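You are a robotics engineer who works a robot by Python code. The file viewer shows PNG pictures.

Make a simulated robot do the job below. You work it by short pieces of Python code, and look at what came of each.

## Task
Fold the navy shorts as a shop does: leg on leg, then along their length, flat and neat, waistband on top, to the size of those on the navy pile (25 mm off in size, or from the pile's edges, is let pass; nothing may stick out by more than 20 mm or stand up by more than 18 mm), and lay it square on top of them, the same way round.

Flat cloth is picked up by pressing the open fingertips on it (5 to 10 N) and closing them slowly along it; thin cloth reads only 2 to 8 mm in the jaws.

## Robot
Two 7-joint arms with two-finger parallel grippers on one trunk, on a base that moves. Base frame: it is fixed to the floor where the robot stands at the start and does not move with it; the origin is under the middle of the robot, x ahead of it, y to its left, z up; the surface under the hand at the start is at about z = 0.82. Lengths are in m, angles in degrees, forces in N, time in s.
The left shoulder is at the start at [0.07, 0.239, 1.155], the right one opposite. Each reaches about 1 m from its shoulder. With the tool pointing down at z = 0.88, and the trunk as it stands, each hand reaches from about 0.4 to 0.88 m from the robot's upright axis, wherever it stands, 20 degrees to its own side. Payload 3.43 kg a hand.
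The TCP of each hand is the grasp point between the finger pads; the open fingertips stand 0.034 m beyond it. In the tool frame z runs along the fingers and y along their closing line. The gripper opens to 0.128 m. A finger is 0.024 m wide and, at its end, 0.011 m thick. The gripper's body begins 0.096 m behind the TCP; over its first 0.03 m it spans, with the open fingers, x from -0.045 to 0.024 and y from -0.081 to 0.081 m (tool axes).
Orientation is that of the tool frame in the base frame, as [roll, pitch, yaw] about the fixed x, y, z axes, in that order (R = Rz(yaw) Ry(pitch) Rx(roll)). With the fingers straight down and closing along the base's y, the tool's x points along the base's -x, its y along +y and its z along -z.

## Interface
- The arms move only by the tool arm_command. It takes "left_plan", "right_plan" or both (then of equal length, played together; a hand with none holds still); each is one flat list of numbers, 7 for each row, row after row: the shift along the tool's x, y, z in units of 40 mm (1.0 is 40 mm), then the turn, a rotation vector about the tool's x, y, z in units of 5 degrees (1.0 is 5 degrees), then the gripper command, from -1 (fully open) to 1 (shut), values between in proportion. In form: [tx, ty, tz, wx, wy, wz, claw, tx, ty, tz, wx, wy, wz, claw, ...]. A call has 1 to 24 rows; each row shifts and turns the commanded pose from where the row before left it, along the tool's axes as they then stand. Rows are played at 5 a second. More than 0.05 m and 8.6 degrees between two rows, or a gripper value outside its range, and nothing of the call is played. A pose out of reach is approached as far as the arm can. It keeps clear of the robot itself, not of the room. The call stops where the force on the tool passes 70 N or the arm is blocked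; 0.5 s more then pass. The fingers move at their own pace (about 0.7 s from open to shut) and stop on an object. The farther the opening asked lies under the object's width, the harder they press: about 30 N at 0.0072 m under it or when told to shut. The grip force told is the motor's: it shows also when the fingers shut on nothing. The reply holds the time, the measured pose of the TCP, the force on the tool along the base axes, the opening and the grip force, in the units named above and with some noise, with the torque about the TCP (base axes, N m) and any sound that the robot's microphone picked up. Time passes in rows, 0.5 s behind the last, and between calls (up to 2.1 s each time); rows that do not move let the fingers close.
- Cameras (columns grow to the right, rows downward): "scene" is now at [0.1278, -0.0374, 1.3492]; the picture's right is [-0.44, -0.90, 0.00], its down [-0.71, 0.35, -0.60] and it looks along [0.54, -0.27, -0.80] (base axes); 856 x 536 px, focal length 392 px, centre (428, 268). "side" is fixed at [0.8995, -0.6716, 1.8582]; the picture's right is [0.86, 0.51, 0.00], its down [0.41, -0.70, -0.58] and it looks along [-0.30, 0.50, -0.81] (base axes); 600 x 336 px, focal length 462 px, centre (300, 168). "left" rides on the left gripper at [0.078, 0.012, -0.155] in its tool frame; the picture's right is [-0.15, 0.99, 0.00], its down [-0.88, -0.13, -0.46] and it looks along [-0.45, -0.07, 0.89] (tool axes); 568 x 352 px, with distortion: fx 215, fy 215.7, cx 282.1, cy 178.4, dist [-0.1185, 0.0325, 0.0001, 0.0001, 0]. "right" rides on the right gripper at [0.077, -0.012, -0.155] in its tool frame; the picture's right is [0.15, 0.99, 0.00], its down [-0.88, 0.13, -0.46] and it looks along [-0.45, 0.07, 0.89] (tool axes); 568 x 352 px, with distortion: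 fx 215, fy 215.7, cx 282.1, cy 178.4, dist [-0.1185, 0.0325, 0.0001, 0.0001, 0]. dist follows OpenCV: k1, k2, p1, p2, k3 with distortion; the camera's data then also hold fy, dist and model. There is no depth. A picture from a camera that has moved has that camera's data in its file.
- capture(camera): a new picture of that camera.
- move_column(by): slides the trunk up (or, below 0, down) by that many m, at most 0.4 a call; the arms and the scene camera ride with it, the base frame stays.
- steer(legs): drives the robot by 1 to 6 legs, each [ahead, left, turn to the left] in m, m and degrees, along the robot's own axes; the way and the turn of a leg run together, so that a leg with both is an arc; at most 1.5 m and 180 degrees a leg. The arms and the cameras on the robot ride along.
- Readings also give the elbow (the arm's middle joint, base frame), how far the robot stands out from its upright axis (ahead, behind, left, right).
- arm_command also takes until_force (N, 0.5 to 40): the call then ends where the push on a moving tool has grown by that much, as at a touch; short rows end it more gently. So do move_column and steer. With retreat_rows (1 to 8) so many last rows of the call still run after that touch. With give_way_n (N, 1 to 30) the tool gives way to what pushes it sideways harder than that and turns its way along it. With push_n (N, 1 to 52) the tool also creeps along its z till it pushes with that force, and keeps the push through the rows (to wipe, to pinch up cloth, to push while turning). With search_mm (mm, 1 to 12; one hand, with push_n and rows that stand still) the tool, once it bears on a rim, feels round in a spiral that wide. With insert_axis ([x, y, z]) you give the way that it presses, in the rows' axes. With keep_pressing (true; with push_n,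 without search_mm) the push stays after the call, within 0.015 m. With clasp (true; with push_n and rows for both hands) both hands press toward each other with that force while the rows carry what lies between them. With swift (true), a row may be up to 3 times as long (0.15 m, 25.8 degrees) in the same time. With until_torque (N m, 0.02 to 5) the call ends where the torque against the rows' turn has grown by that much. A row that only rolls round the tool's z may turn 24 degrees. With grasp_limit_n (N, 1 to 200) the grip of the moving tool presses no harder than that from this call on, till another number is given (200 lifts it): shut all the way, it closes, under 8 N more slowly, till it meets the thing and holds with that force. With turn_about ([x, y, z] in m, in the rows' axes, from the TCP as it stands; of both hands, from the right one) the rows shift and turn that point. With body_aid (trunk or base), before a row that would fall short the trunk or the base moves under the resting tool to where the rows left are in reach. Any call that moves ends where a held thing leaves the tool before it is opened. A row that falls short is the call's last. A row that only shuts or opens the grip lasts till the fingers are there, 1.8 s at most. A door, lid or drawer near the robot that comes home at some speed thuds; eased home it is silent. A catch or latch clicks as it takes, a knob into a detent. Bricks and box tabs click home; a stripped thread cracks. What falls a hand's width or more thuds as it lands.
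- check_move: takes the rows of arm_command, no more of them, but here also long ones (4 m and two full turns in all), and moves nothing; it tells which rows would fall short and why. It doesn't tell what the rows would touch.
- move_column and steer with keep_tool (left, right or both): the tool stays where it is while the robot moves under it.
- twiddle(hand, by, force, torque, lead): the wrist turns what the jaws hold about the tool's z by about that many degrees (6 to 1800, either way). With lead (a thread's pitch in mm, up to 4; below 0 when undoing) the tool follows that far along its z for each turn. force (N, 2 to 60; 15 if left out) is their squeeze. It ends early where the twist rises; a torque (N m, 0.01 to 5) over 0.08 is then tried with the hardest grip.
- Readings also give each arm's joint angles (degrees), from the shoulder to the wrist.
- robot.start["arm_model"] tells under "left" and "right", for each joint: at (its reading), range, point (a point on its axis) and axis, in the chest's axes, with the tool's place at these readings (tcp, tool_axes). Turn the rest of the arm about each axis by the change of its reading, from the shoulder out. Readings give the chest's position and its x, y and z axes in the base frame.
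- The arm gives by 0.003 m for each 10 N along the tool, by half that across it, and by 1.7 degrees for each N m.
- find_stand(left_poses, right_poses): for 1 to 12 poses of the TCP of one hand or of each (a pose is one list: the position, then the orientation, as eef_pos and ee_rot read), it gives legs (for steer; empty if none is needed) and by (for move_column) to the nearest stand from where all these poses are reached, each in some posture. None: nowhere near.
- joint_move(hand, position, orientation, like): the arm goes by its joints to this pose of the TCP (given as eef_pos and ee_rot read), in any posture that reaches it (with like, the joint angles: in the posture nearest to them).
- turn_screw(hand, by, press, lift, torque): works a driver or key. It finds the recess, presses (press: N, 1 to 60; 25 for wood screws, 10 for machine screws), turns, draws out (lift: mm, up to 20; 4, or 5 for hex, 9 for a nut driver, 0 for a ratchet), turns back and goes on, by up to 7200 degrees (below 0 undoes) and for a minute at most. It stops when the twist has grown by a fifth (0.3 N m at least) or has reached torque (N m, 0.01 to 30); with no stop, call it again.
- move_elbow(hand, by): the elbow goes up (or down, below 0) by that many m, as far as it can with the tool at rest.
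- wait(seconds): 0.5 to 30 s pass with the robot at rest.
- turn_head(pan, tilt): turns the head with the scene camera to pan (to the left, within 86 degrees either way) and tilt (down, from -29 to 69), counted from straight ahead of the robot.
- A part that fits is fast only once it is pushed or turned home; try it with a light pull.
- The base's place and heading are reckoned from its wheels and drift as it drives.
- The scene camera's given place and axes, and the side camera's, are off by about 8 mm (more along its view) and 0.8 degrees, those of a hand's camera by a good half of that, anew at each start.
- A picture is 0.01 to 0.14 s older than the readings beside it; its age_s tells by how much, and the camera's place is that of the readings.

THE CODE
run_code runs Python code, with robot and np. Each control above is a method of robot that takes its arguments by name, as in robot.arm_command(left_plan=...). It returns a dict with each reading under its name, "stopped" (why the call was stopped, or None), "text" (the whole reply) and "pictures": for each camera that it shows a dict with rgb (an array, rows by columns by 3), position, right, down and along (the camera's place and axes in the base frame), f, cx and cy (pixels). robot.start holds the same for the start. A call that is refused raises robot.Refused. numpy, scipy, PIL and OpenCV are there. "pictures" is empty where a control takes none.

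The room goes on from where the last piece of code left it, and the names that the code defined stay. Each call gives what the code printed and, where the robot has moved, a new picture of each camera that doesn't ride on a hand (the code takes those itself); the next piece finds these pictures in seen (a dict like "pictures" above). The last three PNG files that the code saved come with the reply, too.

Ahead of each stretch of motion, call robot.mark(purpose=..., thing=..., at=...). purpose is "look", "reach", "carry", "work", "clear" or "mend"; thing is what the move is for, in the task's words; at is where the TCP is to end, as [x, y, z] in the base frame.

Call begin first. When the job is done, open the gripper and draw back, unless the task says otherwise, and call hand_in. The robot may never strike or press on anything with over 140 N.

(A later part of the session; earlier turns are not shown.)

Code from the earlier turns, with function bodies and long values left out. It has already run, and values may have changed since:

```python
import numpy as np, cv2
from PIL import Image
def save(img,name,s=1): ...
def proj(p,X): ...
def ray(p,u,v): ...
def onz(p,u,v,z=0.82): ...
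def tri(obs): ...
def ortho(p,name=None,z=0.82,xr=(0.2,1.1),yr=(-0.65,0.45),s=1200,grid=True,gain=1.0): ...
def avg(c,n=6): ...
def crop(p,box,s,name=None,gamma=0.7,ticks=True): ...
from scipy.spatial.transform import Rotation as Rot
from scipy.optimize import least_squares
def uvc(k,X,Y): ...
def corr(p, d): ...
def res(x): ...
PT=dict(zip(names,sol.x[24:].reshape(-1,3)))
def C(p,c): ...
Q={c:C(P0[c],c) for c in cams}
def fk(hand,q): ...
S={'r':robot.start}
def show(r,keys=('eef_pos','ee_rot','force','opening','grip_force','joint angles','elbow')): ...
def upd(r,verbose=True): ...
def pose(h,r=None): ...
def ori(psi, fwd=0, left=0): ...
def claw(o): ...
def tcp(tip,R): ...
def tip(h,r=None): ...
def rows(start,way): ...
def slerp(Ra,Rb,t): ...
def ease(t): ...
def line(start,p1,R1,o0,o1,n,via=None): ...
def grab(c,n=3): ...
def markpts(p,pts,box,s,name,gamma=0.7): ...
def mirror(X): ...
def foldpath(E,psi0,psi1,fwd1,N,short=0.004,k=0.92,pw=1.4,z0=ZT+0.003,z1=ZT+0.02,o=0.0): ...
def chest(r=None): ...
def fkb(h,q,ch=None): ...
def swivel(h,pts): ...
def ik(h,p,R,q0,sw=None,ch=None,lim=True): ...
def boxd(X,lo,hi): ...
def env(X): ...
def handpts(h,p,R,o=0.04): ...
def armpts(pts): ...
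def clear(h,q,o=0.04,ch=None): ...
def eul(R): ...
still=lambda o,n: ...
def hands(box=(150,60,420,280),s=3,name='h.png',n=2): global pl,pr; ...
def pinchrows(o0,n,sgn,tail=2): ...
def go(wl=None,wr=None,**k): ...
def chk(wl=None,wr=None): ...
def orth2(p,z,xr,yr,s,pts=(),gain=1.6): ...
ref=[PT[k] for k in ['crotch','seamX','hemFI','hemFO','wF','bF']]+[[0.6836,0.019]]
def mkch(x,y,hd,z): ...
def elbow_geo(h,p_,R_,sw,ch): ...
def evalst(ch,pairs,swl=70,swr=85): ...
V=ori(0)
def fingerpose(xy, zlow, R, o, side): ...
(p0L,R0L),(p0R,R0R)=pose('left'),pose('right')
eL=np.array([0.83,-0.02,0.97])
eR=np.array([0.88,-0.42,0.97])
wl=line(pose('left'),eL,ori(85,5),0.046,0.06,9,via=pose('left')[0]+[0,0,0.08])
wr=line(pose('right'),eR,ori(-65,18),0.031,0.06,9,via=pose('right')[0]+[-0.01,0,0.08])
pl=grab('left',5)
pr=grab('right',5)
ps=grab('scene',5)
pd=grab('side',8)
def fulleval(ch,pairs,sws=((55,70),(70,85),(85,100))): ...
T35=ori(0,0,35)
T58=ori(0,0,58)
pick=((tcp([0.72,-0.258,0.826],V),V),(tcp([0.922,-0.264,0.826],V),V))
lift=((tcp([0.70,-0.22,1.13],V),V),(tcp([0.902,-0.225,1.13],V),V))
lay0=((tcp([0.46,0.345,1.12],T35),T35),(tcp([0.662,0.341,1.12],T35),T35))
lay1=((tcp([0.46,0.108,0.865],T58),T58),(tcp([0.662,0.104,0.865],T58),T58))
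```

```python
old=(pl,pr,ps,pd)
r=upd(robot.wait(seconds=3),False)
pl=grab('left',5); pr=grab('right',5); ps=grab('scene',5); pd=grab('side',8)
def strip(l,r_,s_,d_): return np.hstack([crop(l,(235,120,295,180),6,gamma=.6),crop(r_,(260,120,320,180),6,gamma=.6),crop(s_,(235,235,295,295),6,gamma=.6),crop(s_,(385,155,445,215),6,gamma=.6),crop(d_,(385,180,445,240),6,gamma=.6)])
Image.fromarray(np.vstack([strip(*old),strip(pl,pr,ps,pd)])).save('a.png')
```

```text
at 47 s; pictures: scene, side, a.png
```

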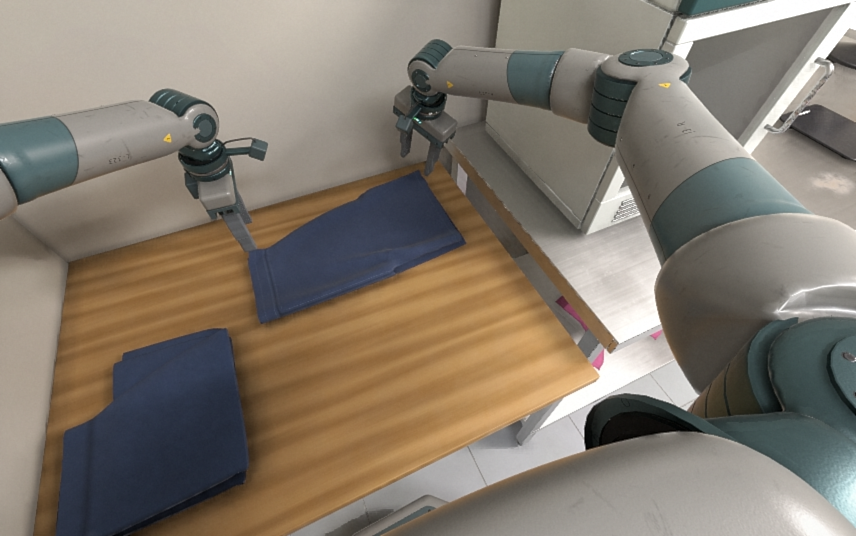

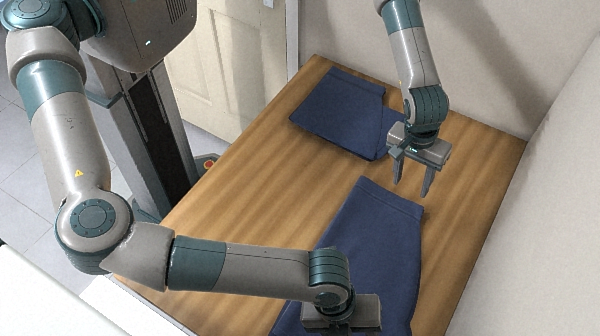

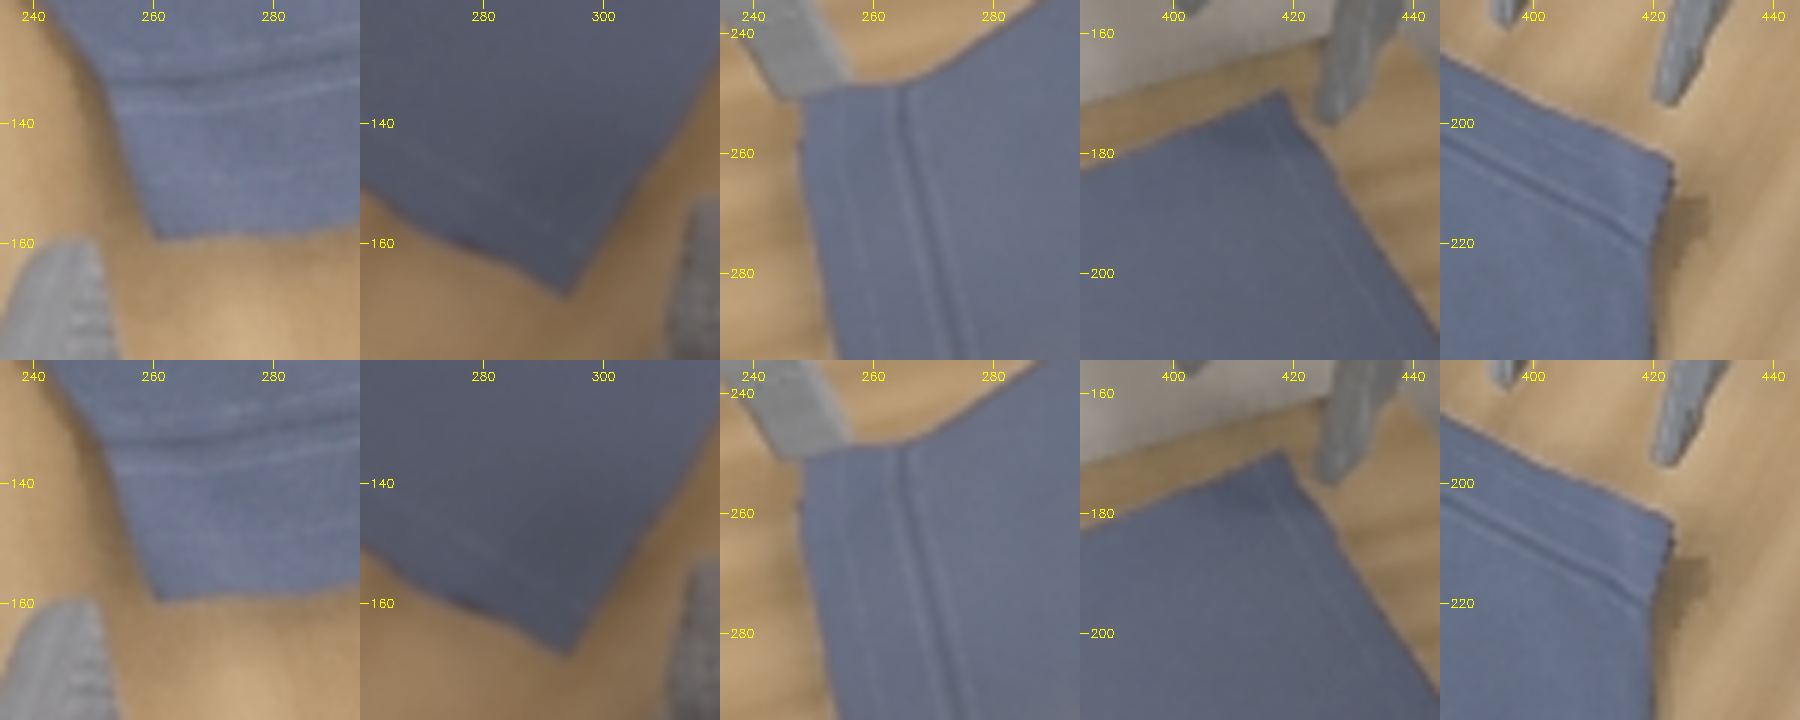

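```python
Rp=ori(85,9)
a=tcp([0.864,-0.007,0.862],Rp); b=tcp([0.875,0.004,0.833],Rp)
wl=line(pose('left'),a,Rp,0.06,0,6,via=a+[-0.01,-0.005,0.04]); wl=[(p_,R_,max(0,0.06-0.02*(i+1))) for i,(p_,R_,o) in enumerate(wl)]
wl+=[(a+(b-a)*t,Rp,0) for t in (0.3,0.6,0.85,1)]
hR=np.array([0.895,-0.275,0.96])
wr=line(pose('right'),hR,ori(0,18),0.06,0.06,10)
robot.mark(purpose='mend',thing='press the raised waistband corner of the navy shorts flat',at=[float(x) for x in b])
if chk(wl,wr):
    r=go(wl,wr)
    r=upd(robot.arm_command(left_plan=still(0,12),push_n=9)); print(tip('left'))
    robot.mark(purpose='reach',thing='navy shorts, cross-fold line',at=[0.72,-0.2,0.96])
    hL=np.array([0.725,-0.17,0.96])
    wl=line(pose('left'),hL,V,0,0.06,12,via=pose('left')[0]+[-0.01,0,0.12])
    if chk(wl): r=go(wl)
pl=grab('left',3); pr=grab('right',3); ps=grab('scene',5); pd=grab('side',8)
Image.fromarray(np.hstack([crop(ps,(225,225,305,305),8,gamma=.6),crop(pd,(370,170,450,250),8,gamma=.6)])).save('a.png')
Image.fromarray(np.hstack([crop(pl,(0,0,568,300),1.5 and 2),crop(pr,(0,0,568,300),2)])).save('b.png')
```

```text
every row is in reach
t 50.7 stopped: None
  left {'eef_pos': [0.87, 0.0033, 0.8669], 'ee_rot': [-170.9, 0.8, -95.0], 'force': [0.1, 0.4, 0.1], 'opening': 0.0, 'grip_force': 21.1, 'joint angles': [79.7, 5.1, -110.5, 43.9, -88.4, 60.6, -53.1], 'elbow': [0.562, 0.176, 1.227]}
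  right {'eef_pos': [0.8957, -0.2753, 0.9596], 'ee_rot': [-179.9, 17.8, 179.9], 'force': [0.9, -0.4, 0.1], 'opening': 0.061, 'grip_force': 0.1, 'joint angles': [83.4, 24.2, -98.6, 63.0, -103.1, 63.7, -136.3], 'elbow': [0.543, -0.457, 1.264]}
  base [0.0693, -0.0668, -0.0] chest [0.0791, -0.0718, 1.3148] out [0.85, 0.3, 0.33, 0.47]
t 53.6 stopped: None
  left {'eef_pos': [0.8707, 0.0033, 0.8603], 'ee_rot': [-170.9, 0.7, -95.0], 'force': [-1.7, 1.1, 9.5], 'opening': 0.0, 'grip_force': 21.0, 'joint angles': [78.7, 4.4, -110.2, 41.7, -88.2, 60.4, -54.5], 'elbow': [0.561, 0.17, 1.22]}
  right {'eef_pos': [0.8956, -0.2751, 0.9597], 'ee_rot': [-179.9, 17.8, 179.9], 'force': [0.4, -0.6, 0.7], 'opening': 0.061, 'grip_force': 0.2, 'joint angles': [83.3, 24.0, -98.6, 62.6, -103.0, 63.7, -136.5], 'elbow': [0.543, -0.455, 1.263]}
  base [0.0693, -0.0668, -0.0] chest [0.0777, -0.0718, 1.3148] out [0.85, 0.3, 0.33, 0.46]
[0.876 0.003 0.827]
every row is in reach
Traceback (most recent call last):
  File "code35", line 15, in <module>
    if chk(wl): r=go(wl)
                  ~~^^^^
  File "code21", line 10, in go
    return upd(robot.arm_command(**a,**k))
               ~~~~~~~~~~~~~~~~~^^^^^^^^^
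Refused: row 6 steps farther than a row can; nothing moved
at 54 s; pictures: scene, side
```

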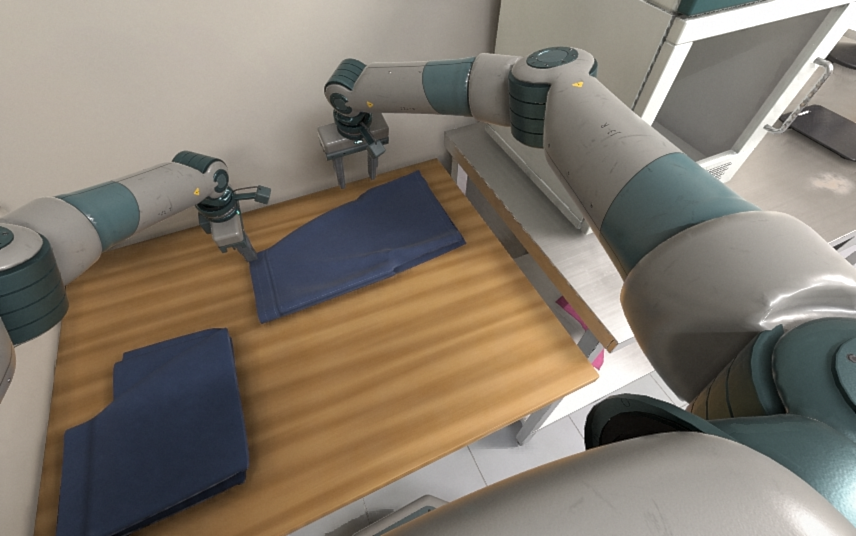

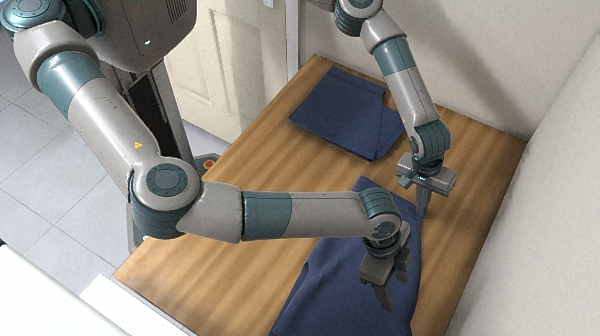

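```python
hL=np.array([0.72,-0.14,0.96])
robot.mark(purpose='reach',thing='navy shorts, cross-fold line',at=[float(x) for x in hL])
st=pose('left'); up=(st[0]+[0,0,0.015],st[1])
wl=[up+(0,)]+line(up,hL,V,0,0.06,14,via=up[0]+[-0.01,0,0.10])
if chk(wl): r=go(wl)
pl=grab('left',3); pr=grab('right',3); ps=grab('scene',5); pd=grab('side',8)
Image.fromarray(np.hstack([crop(ps,(225,225,305,305),8,gamma=.6),crop(pd,(370,170,450,250),8,gamma=.6)])).save('a.png')
_=crop(pl,(0,0,568,300),3,'b.png'); _=crop(pr,(0,0,568,300),3,'c.png')
```

```text
every row is in reach
t 57.1 stopped: None
  left {'eef_pos': [0.72, -0.1401, 0.9558], 'ee_rot': [-179.9, 0.0, 179.9], 'force': [0.0, 0.4, -0.5], 'opening': 0.0599, 'grip_force': 0.1, 'joint angles': [88.0, 2.1, -106.9, 71.9, -86.8, 73.0, -110.4], 'elbow': [0.571, 0.153, 1.291]}
  right {'eef_pos': [0.8961, -0.2754, 0.9593], 'ee_rot': [-179.9, 17.7, 179.9], 'force': [0.3, -0.4, 0.6], 'opening': 0.061, 'grip_force': 0.0, 'joint angles': [83.3, 24.0, -98.6, 62.7, -103.0, 63.7, -136.4], 'elbow': [0.543, -0.456, 1.263]}
  base [0.0693, -0.0668, -0.0] chest [0.0789, -0.0723, 1.3148] out [0.85, 0.3, 0.31, 0.46]
at 57 s; pictures: scene, side, a.png, b.png, c.png
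```

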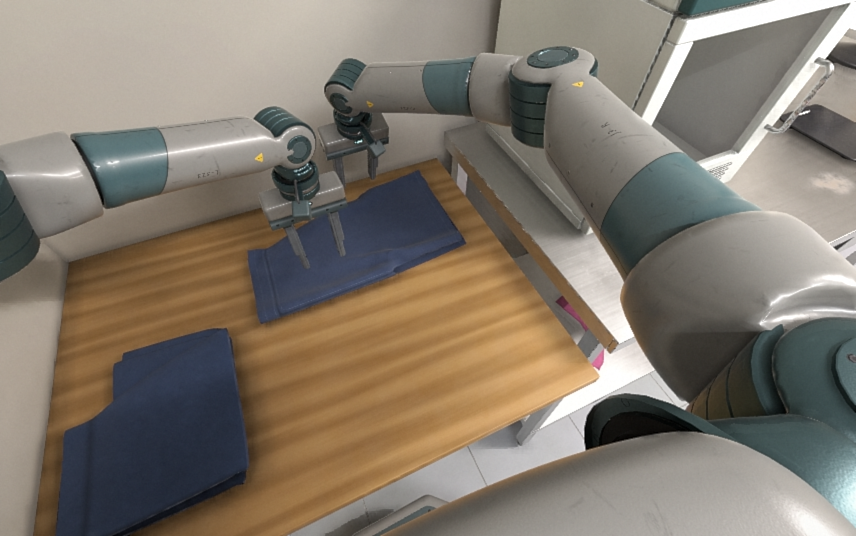

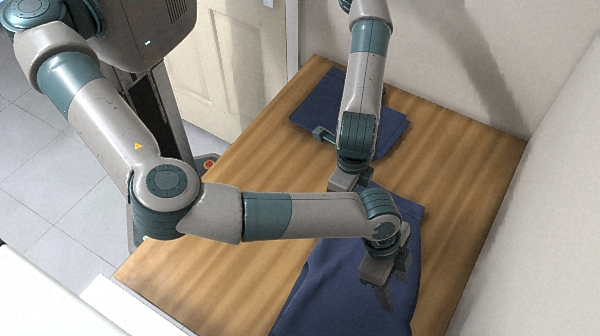

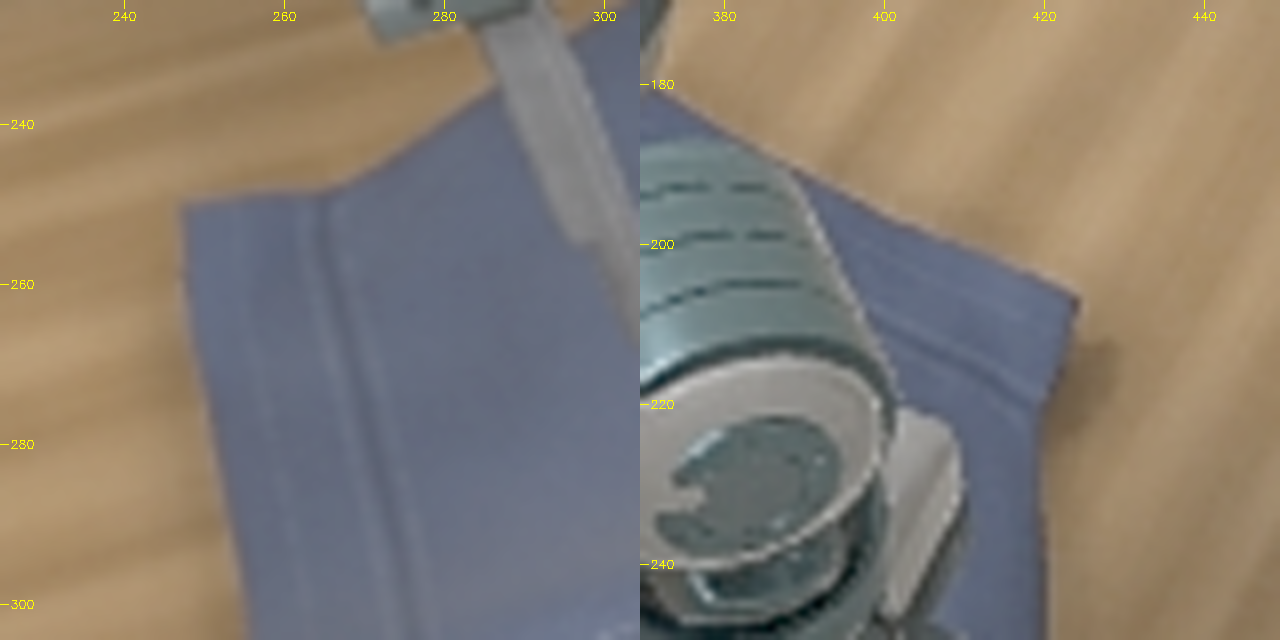

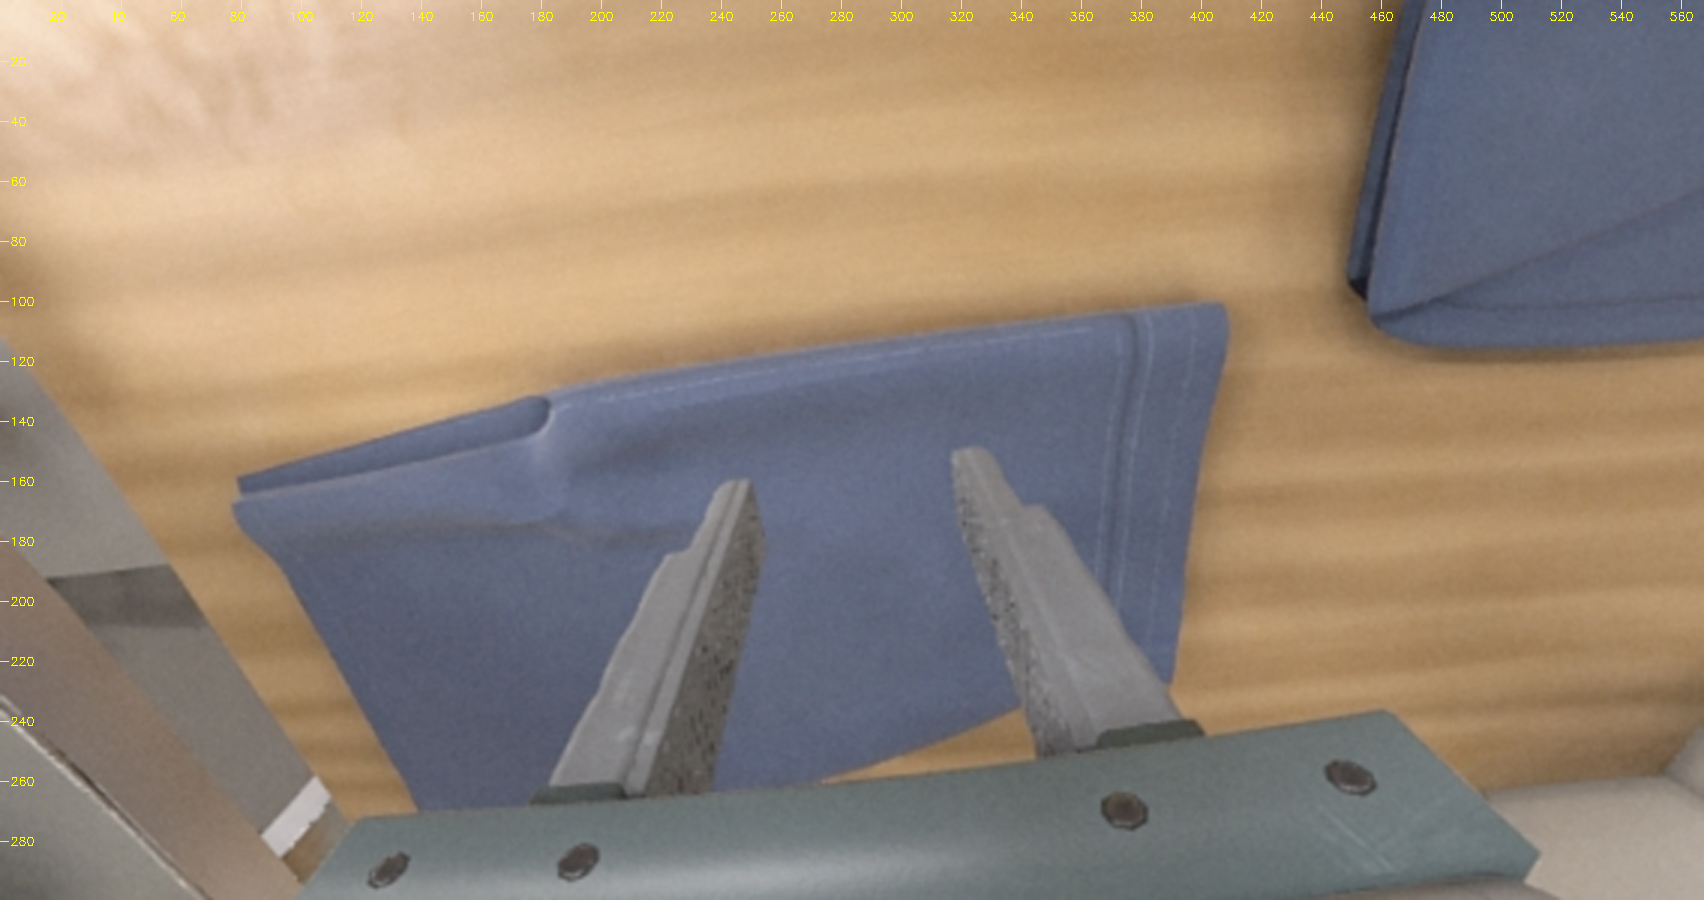

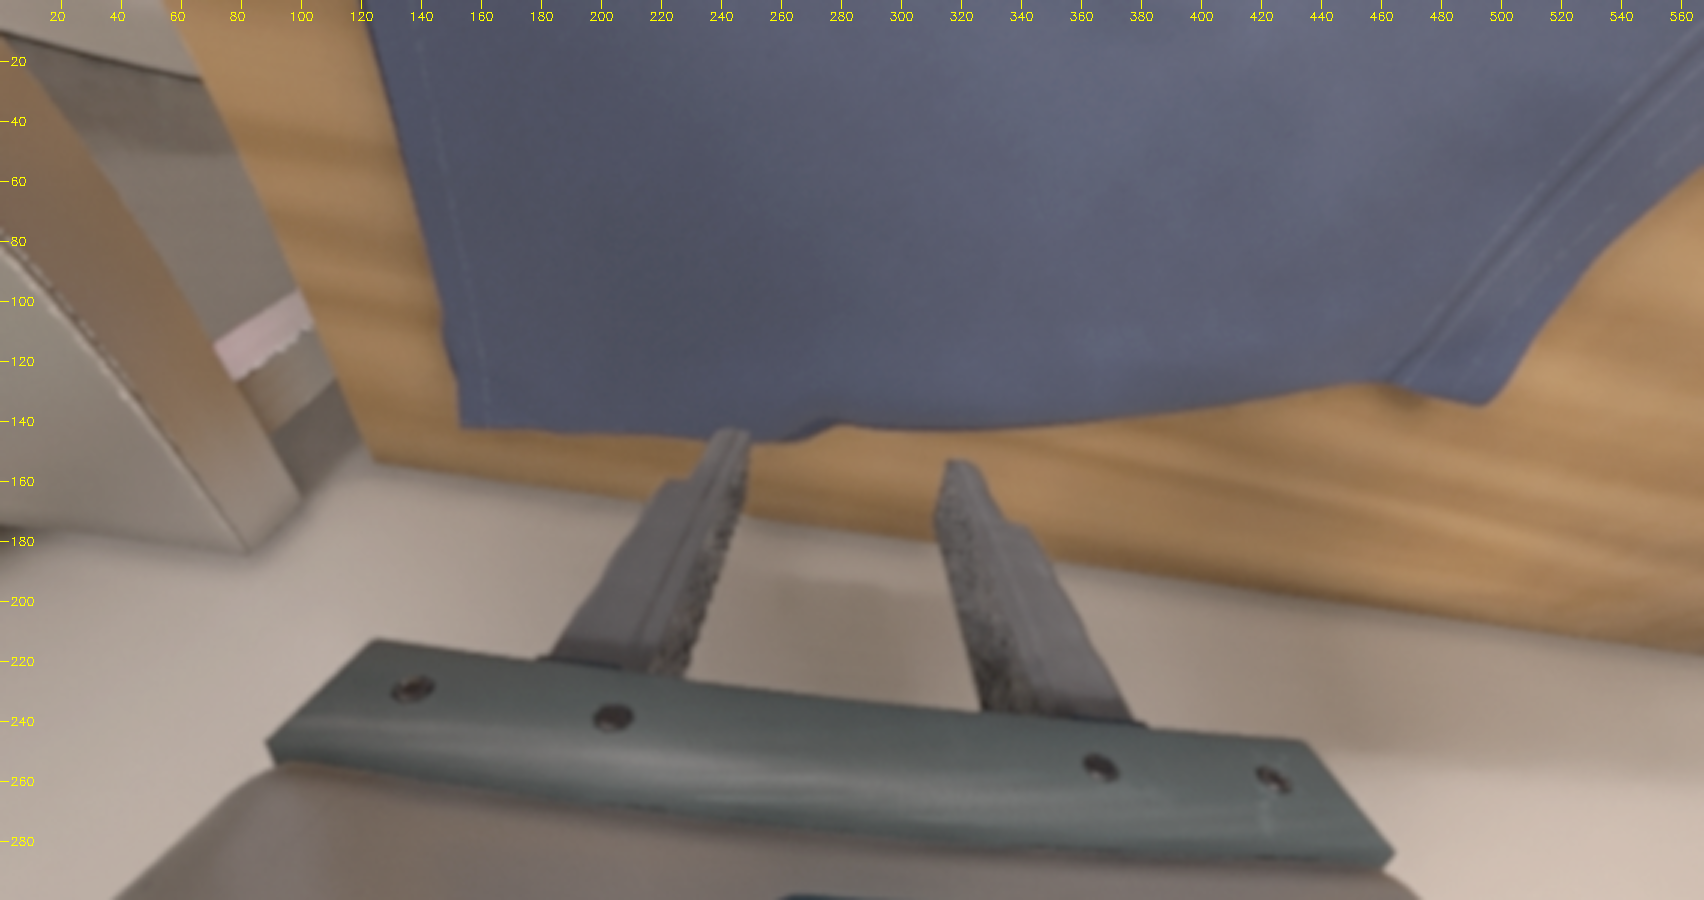

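```python
print('waist far',tri([(pr,494,134.5),(pd,424.4,206.8),(ps,247,249.8)]))
print('hem inner upper',tri([(pl,77.5,168),(ps,461,239)]))
robot.mark(purpose='reach',thing='navy shorts, cross-fold line',at=[0.922,-0.264,0.861])
r=upd(robot.steer(legs=[[0.067,-0.160,22]],keep_tool='both'))
```

```text
waist far (array([0.878, 0.003, 0.85 ]), [array([ 1.9, -0.2]), array([0.4, 0.6]), array([0.3, 0.1])])
hem inner upper (array([ 0.711, -0.45 ,  0.836]), [array([ 0.9, -1.5]), array([ 0.1, -1.1])])
t 61.2 stopped: None
  left {'eef_pos': [0.7225, -0.1395, 0.9563], 'ee_rot': [-179.7, -0.1, -179.7], 'force': [1.0, 1.1, 0.1], 'opening': 0.0599, 'grip_force': 0.0, 'joint angles': [89.3, -3.1, -107.9, 85.7, -89.4, 71.8, -113.0], 'elbow': [0.56, 0.142, 1.298]}
  right {'eef_pos': [0.8984, -0.2744, 0.96], 'ee_rot': [-180.0, 18.0, -179.8], 'force': [0.8, -0.4, 0.4], 'opening': 0.061, 'grip_force': 0.0, 'joint angles': [84.1, 50.0, -101.5, 103.8, -116.4, 72.2, -97.6], 'elbow': [0.717, -0.585, 1.276]}
  base [0.1703, -0.2185, 22.1] chest [0.1766, -0.216, 1.3132] out [0.69, 0.3, 0.3, 0.63]
at 61 s; pictures: scene, side
```

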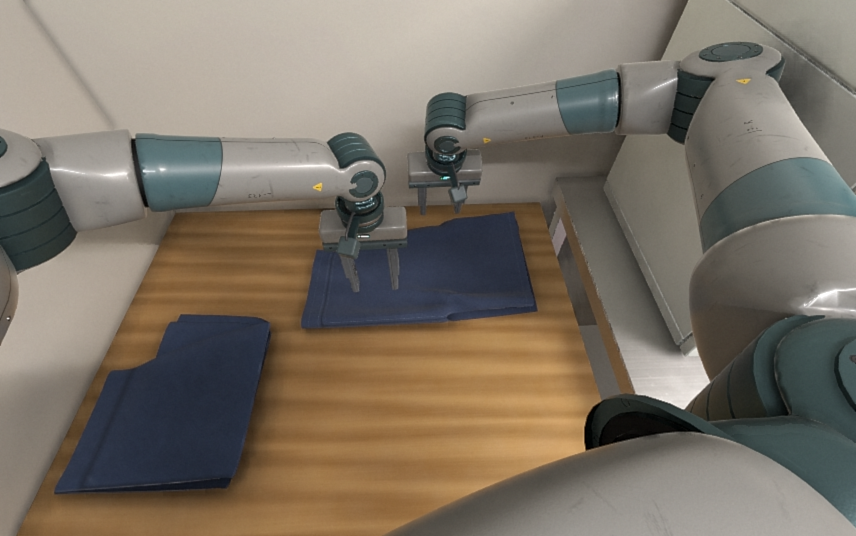

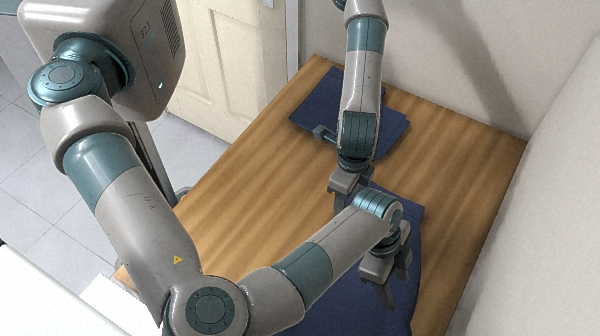

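```python
print(r['text'][-700:])
pl=grab('left',3); pr=grab('right',3); ps=grab('scene',5); pd=grab('side',6)
q=np.array(S['r']['right_joint angles']); _,_,pts,ax=fkb('right',q); print(pts.round(3),swivel('right',pts),ax[3])
cab=[[0.544,-0.645,0.919]]
markpts(ps,[PT[k] for k in ['Tfl','Tfr','pHem1','pHem2','pWF','pWN','pFN','pFF','hemFI']]+cab+[[0.692,0.022,0.832],[0.692,-0.271,0.838]],(30,150,730,520),2.5 and 2,'a.png')
_=crop(ps,(560,0,856,380),3,'b.png')
markpts(pd,[[0.544,-0.645,z] for z in (0.92,1.1,1.3,1.42)]+[[x,-0.648,1.276] for x in (0.6,0.65,0.7)]+[pts[3]],(40,200,320,336),5,'c.png',1.0)
```

```text
0.0599
left_grip_force: 0.0
left_joint angles: [89.3, -3.1, -107.9, 85.7, -89.4, 71.8, -113.0]
left_elbow: [0.56, 0.142, 1.298]
right_eef_pos: [0.8984, -0.2744, 0.96]
right_ee_rot: [-180.0, 18.0, -179.8]
right_force: [0.8, -0.4, 0.4]
right_moment: [0.09, 0.14, 0.0]
right_opening: 0.061
right_grip_force: 0.0
right_joint angles: [84.1, 50.0, -101.5, 103.8, -116.4, 72.2, -97.6]
right_elbow: [0.717, -0.585, 1.276]
trunk travel left (down, up): [-0.794, 0.146]
robot x, y, heading: [0.1703, -0.2185, 22.1]
stands out: [0.69, 0.3, 0.3, 0.63]
chest position: [0.1766, -0.216, 1.3132]
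chest axes: [[0.9263, 0.3769, -0.0044], [-0.3769, 0.9263, 0.0015], [0.0046, 0.0002, 1.0]]
head pan, tilt: [-26.3, 52.7]
[[ 0.298 -0.341  1.313]
 [ 0.327 -0.412  1.313]
 [ 0.44  -0.472  1.305]
 [ 0.718 -0.585  1.276]
 [ 0.773 -0.491  1.245]
 [ 0.821 -0.275  1.187]
 [ 0.838 -0.275  1.135]] 81.00072475525873 [0.186 0.214 0.959]
at 61 s; pictures: a.png, b.png, c.png
```

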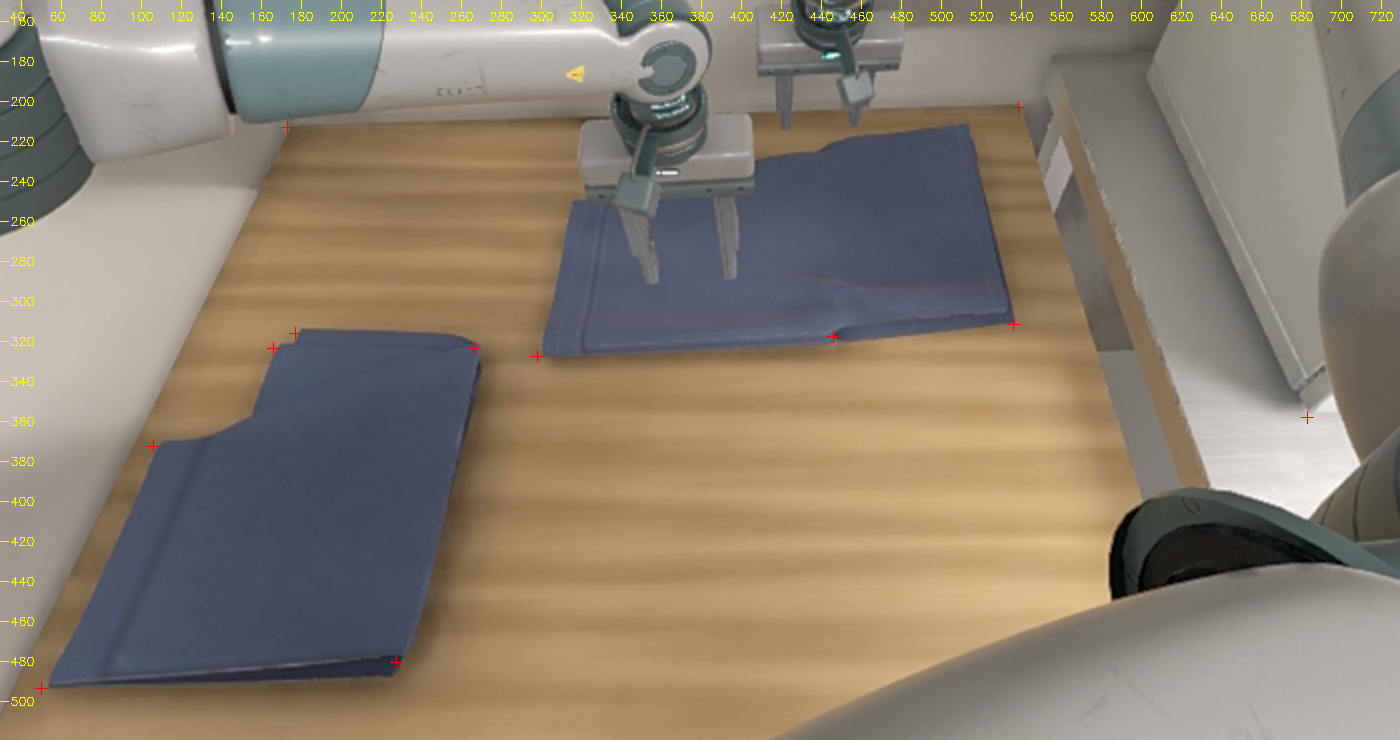

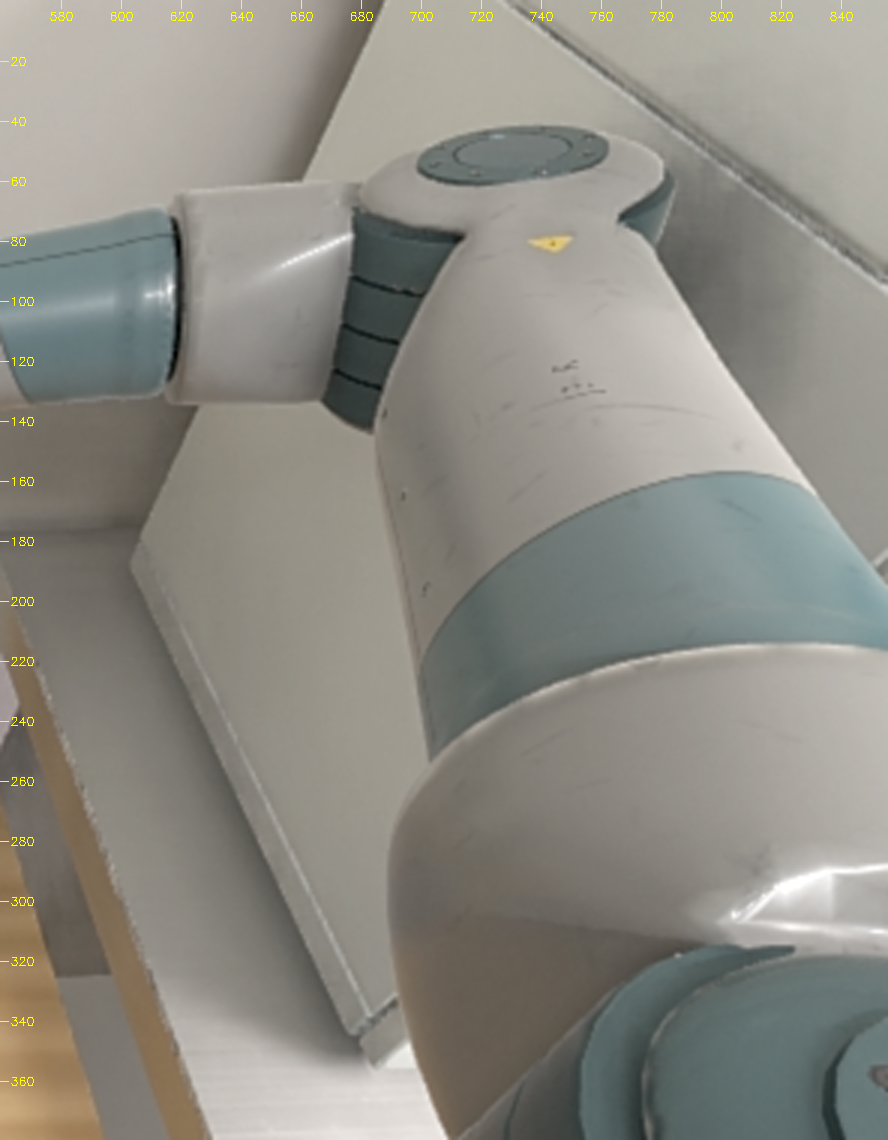

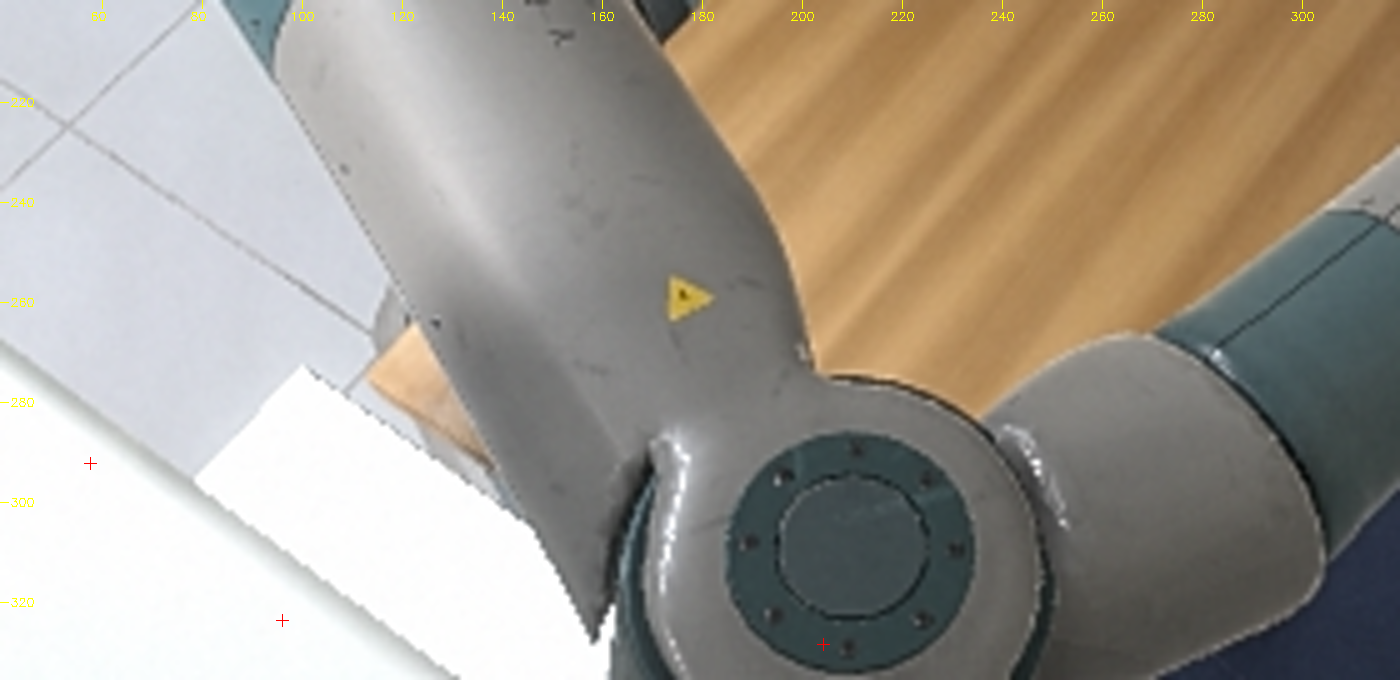

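```python
def register(p,obs):
    def Tm(x,X): return Rot.from_euler('z',x[2]).apply(np.array(X)-[0.6,0,0])+[0.6+x[0],x[1],0]
    s=least_squares(lambda x:np.concatenate([proj(p,Tm(x,X))-[u,v] for X,u,v in obs]),np.zeros(3))
    print('reg',s.x[:2]*1000,np.degrees(s.x[2]),s.fun.round(1))
    x=s.x.copy(); return x
def W2O(X): return Rot.from_euler('z',REG[2]).apply(np.array(X,float)-[0.6,0,0])+[0.6+REG[0],REG[1],0]
def O2W(X): return Rot.from_euler('z',-REG[2]).apply(np.array(X,float)-[0.6+REG[0],REG[1],0])+[0.6,0,0]
def camW(p):
    q=dict(p); q['position']=O2W(p['position']); Rz=Rot.from_euler('z',-REG[2])
    for k in ['right','down','along']: q[k]=Rz.apply(p[k])
    return q
f=lambda X,Y:(30+X/2-.5,150+Y/2-.5)
REG=register(ps,[(PT[k],)+f(*xy) for k,xy in dict(pHem1=(301,329),pHem2=(280,345),pWF=(160,442),pWN=(49,687),pFN=(403,656),Tfr=(1022,104),hemFI=(1014,323)).items()])
Image.fromarray(orth2(camW(ps),0.83,(0.6,1.05),(-0.55,0.1),2000,ref)).save('a.png')
Image.fromarray(orth2(camW(pl),0.83,(0.6,1.05),(-0.55,0.1),2000,ref)).save('b.png')
Image.fromarray(orth2(camW(pr),0.83,(0.6,1.05),(-0.55,0.1),2000,ref)).save('c.png')
```

```text
reg [ 3.213 -4.137] 0.05305812493387903 [-0.1  0.8 -0.4  0.2 -0.   0.6  0.  -1.6  0.   0.6 -0.9  0.9  1.3 -0.8]
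at 61 s; pictures: a.png, b.png, c.png
```

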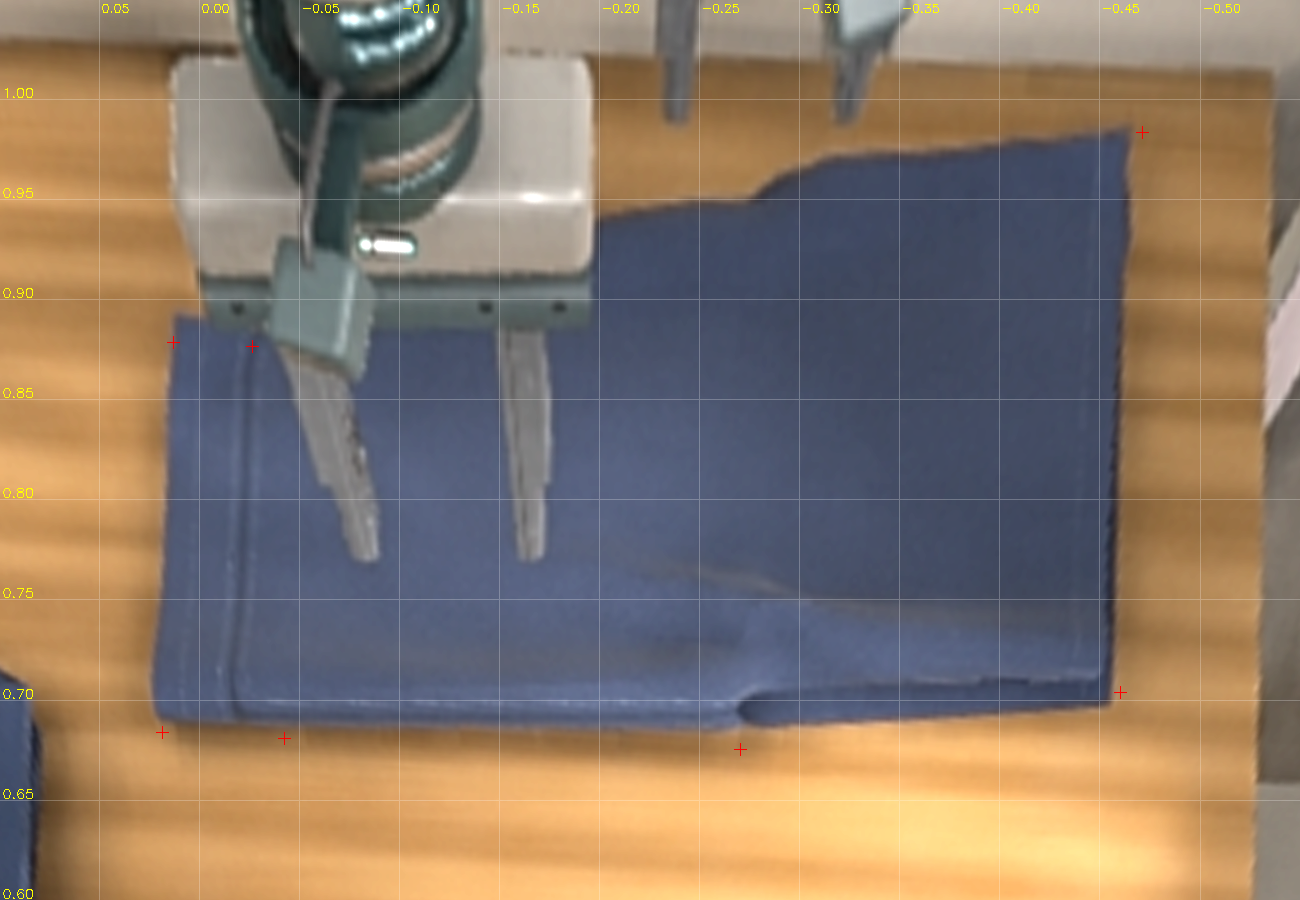

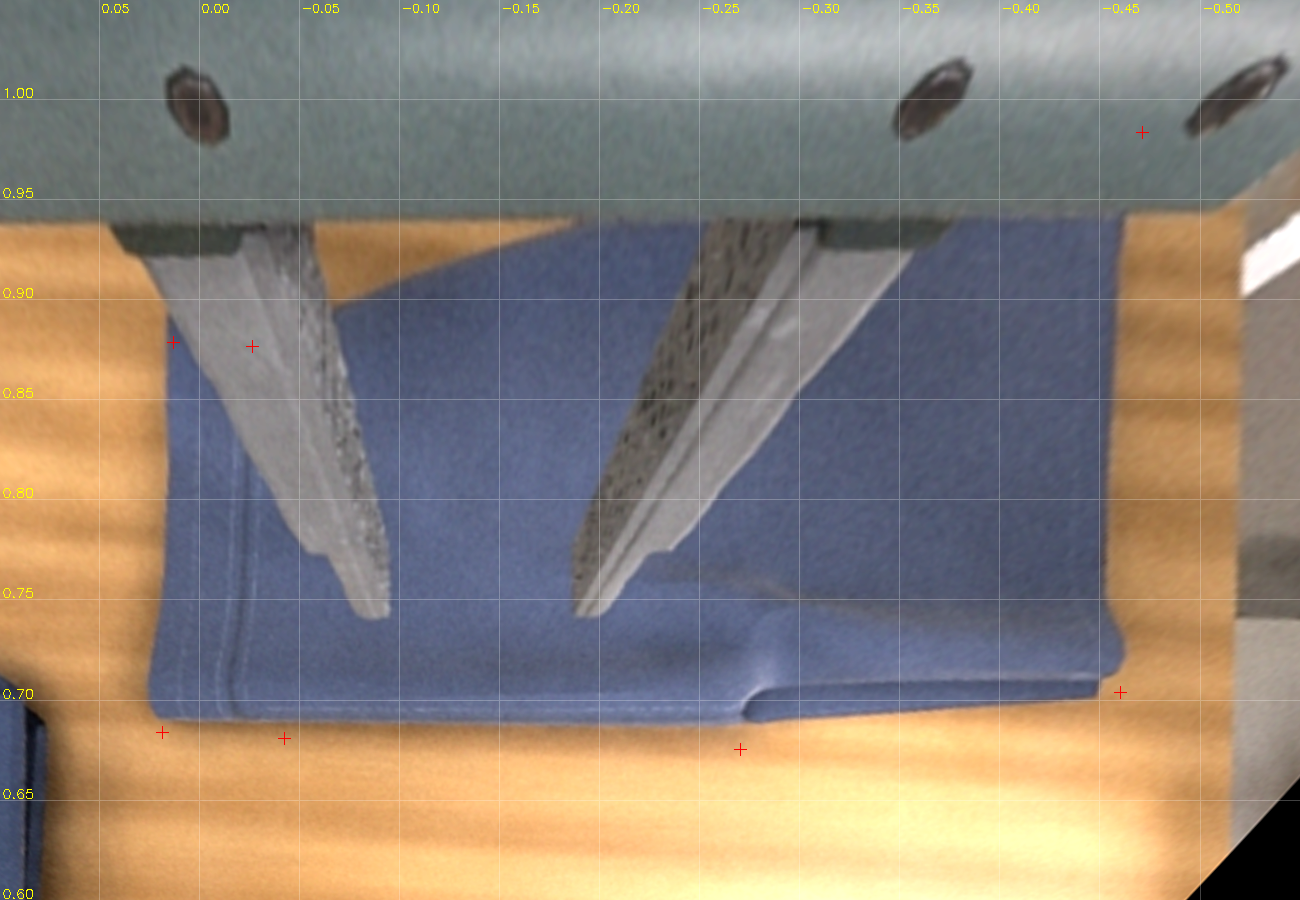

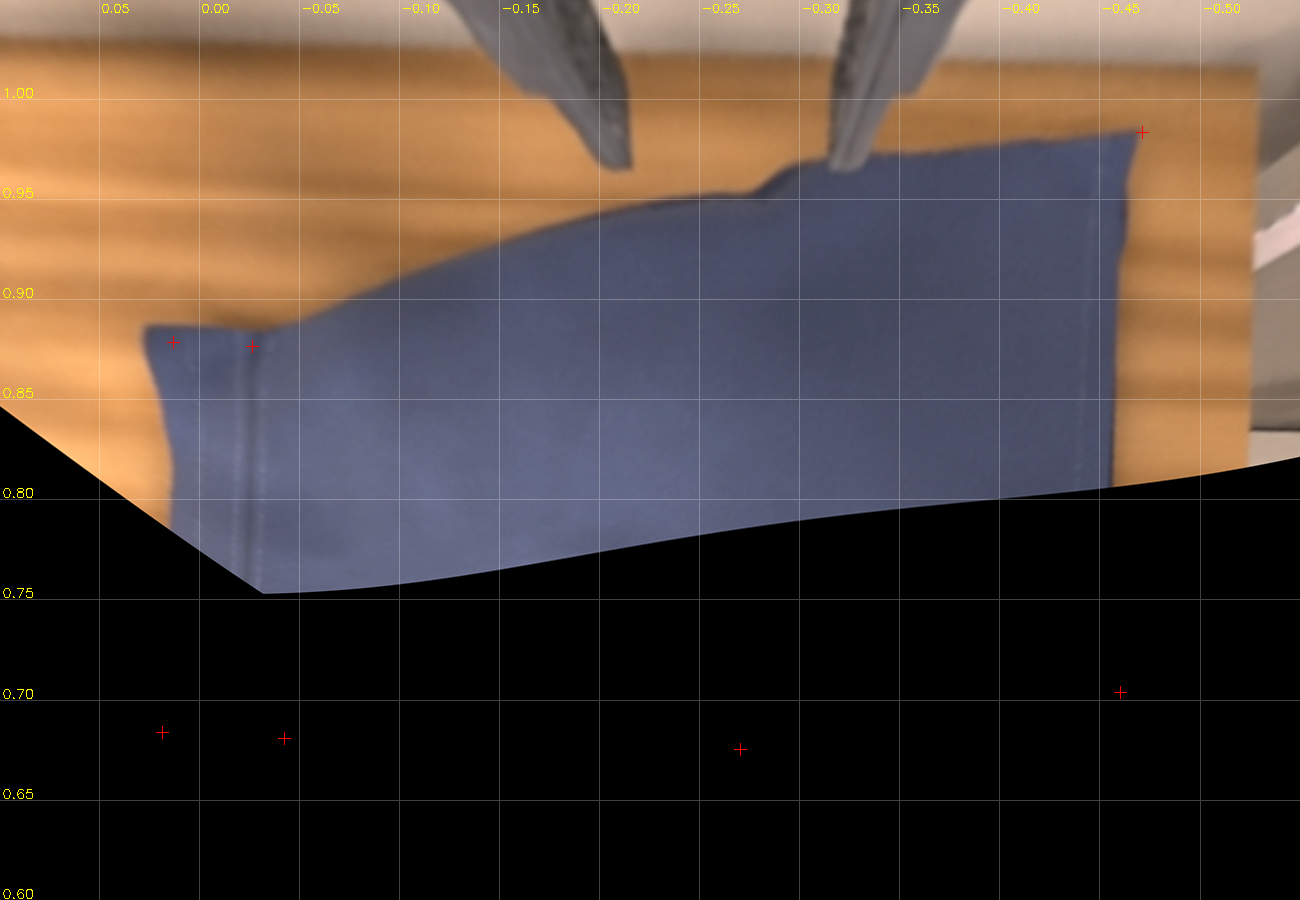

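```python
Vp=ori(-1.8)
nP=W2O([0.722,-0.254,0.836]); fP=W2O([0.926,-0.261,0.836])
gL=tcp(nP,Vp); gR=tcp(fP,Vp)
wl=line(pose('left'),gL,Vp,0.06,0.06,11,via=gL+[0,0.0,0.09])
wr=line(pose('right'),gR+[0,0,0.04],Vp,0.06,0.06,6); wr+=line(wr[-1][:2],gR,Vp,0.06,0.06,5)
robot.mark(purpose='reach',thing='navy shorts, cross-fold line',at=[float(x) for x in gR])
if chk(wl,wr):
    r=go(wl,wr)
    if r['stopped'] is None and np.linalg.norm(pose('right')[0]-gR)<0.005 and np.linalg.norm(pose('left')[0]-gL)<0.005:
        r=upd(robot.arm_command(left_plan=still(0.06,8),right_plan=still(0.06,8),push_n=8))
print(tip('left'),tip('right'))
hands()
```

```text
every row is in reach
t 65.1 stopped: None
  left {'eef_pos': [0.7264, -0.2576, 0.8691], 'ee_rot': [-180.0, 0.1, 178.5], 'force': [0.1, -0.2, 0.5], 'opening': 0.0599, 'grip_force': 0.1, 'joint angles': [79.3, -19.4, -111.9, 67.1, -92.9, 69.2, -114.7], 'elbow': [0.566, 0.019, 1.228]}
  right {'eef_pos': [0.93, -0.2643, 0.87], 'ee_rot': [179.8, 0.0, 178.3], 'force': [0.3, -0.9, -0.2], 'opening': 0.0581, 'grip_force': 0.1, 'joint angles': [76.4, 40.2, -99.0, 74.9, -95.9, 70.0, -119.6], 'elbow': [0.733, -0.518, 1.227]}
  base [0.1702, -0.2185, 22.1] chest [0.1772, -0.2166, 1.3131] out [0.74, 0.3, 0.31, 0.57]
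t 66.9 stopped: None
  left {'eef_pos': [0.7264, -0.258, 0.8585], 'ee_rot': [179.9, 0.2, 178.5], 'force': [-0.8, 1.5, 7.2], 'opening': 0.0599, 'grip_force': 0.1, 'joint angles': [78.1, -19.9, -112.5, 65.4, -93.3, 68.6, -115.5], 'elbow': [0.564, 0.015, 1.22]}
  right {'eef_pos': [0.9302, -0.2645, 0.8584], 'ee_rot': [-179.8, -0.1, 178.3], 'force': [-0.2, -1.9, 8.1], 'opening': 0.0605, 'grip_force': 0.0, 'joint angles': [75.4, 39.2, -99.1, 73.0, -96.1, 69.4, -120.4], 'elbow': [0.733, -0.512, 1.22]}
  base [0.1701, -0.2185, 22.1] chest [0.175, -0.2166, 1.3133] out [0.74, 0.3, 0.31, 0.56]
[ 0.727 -0.258  0.825] [ 0.93  -0.265  0.824]
at 67 s; pictures: scene, side, h.png
```

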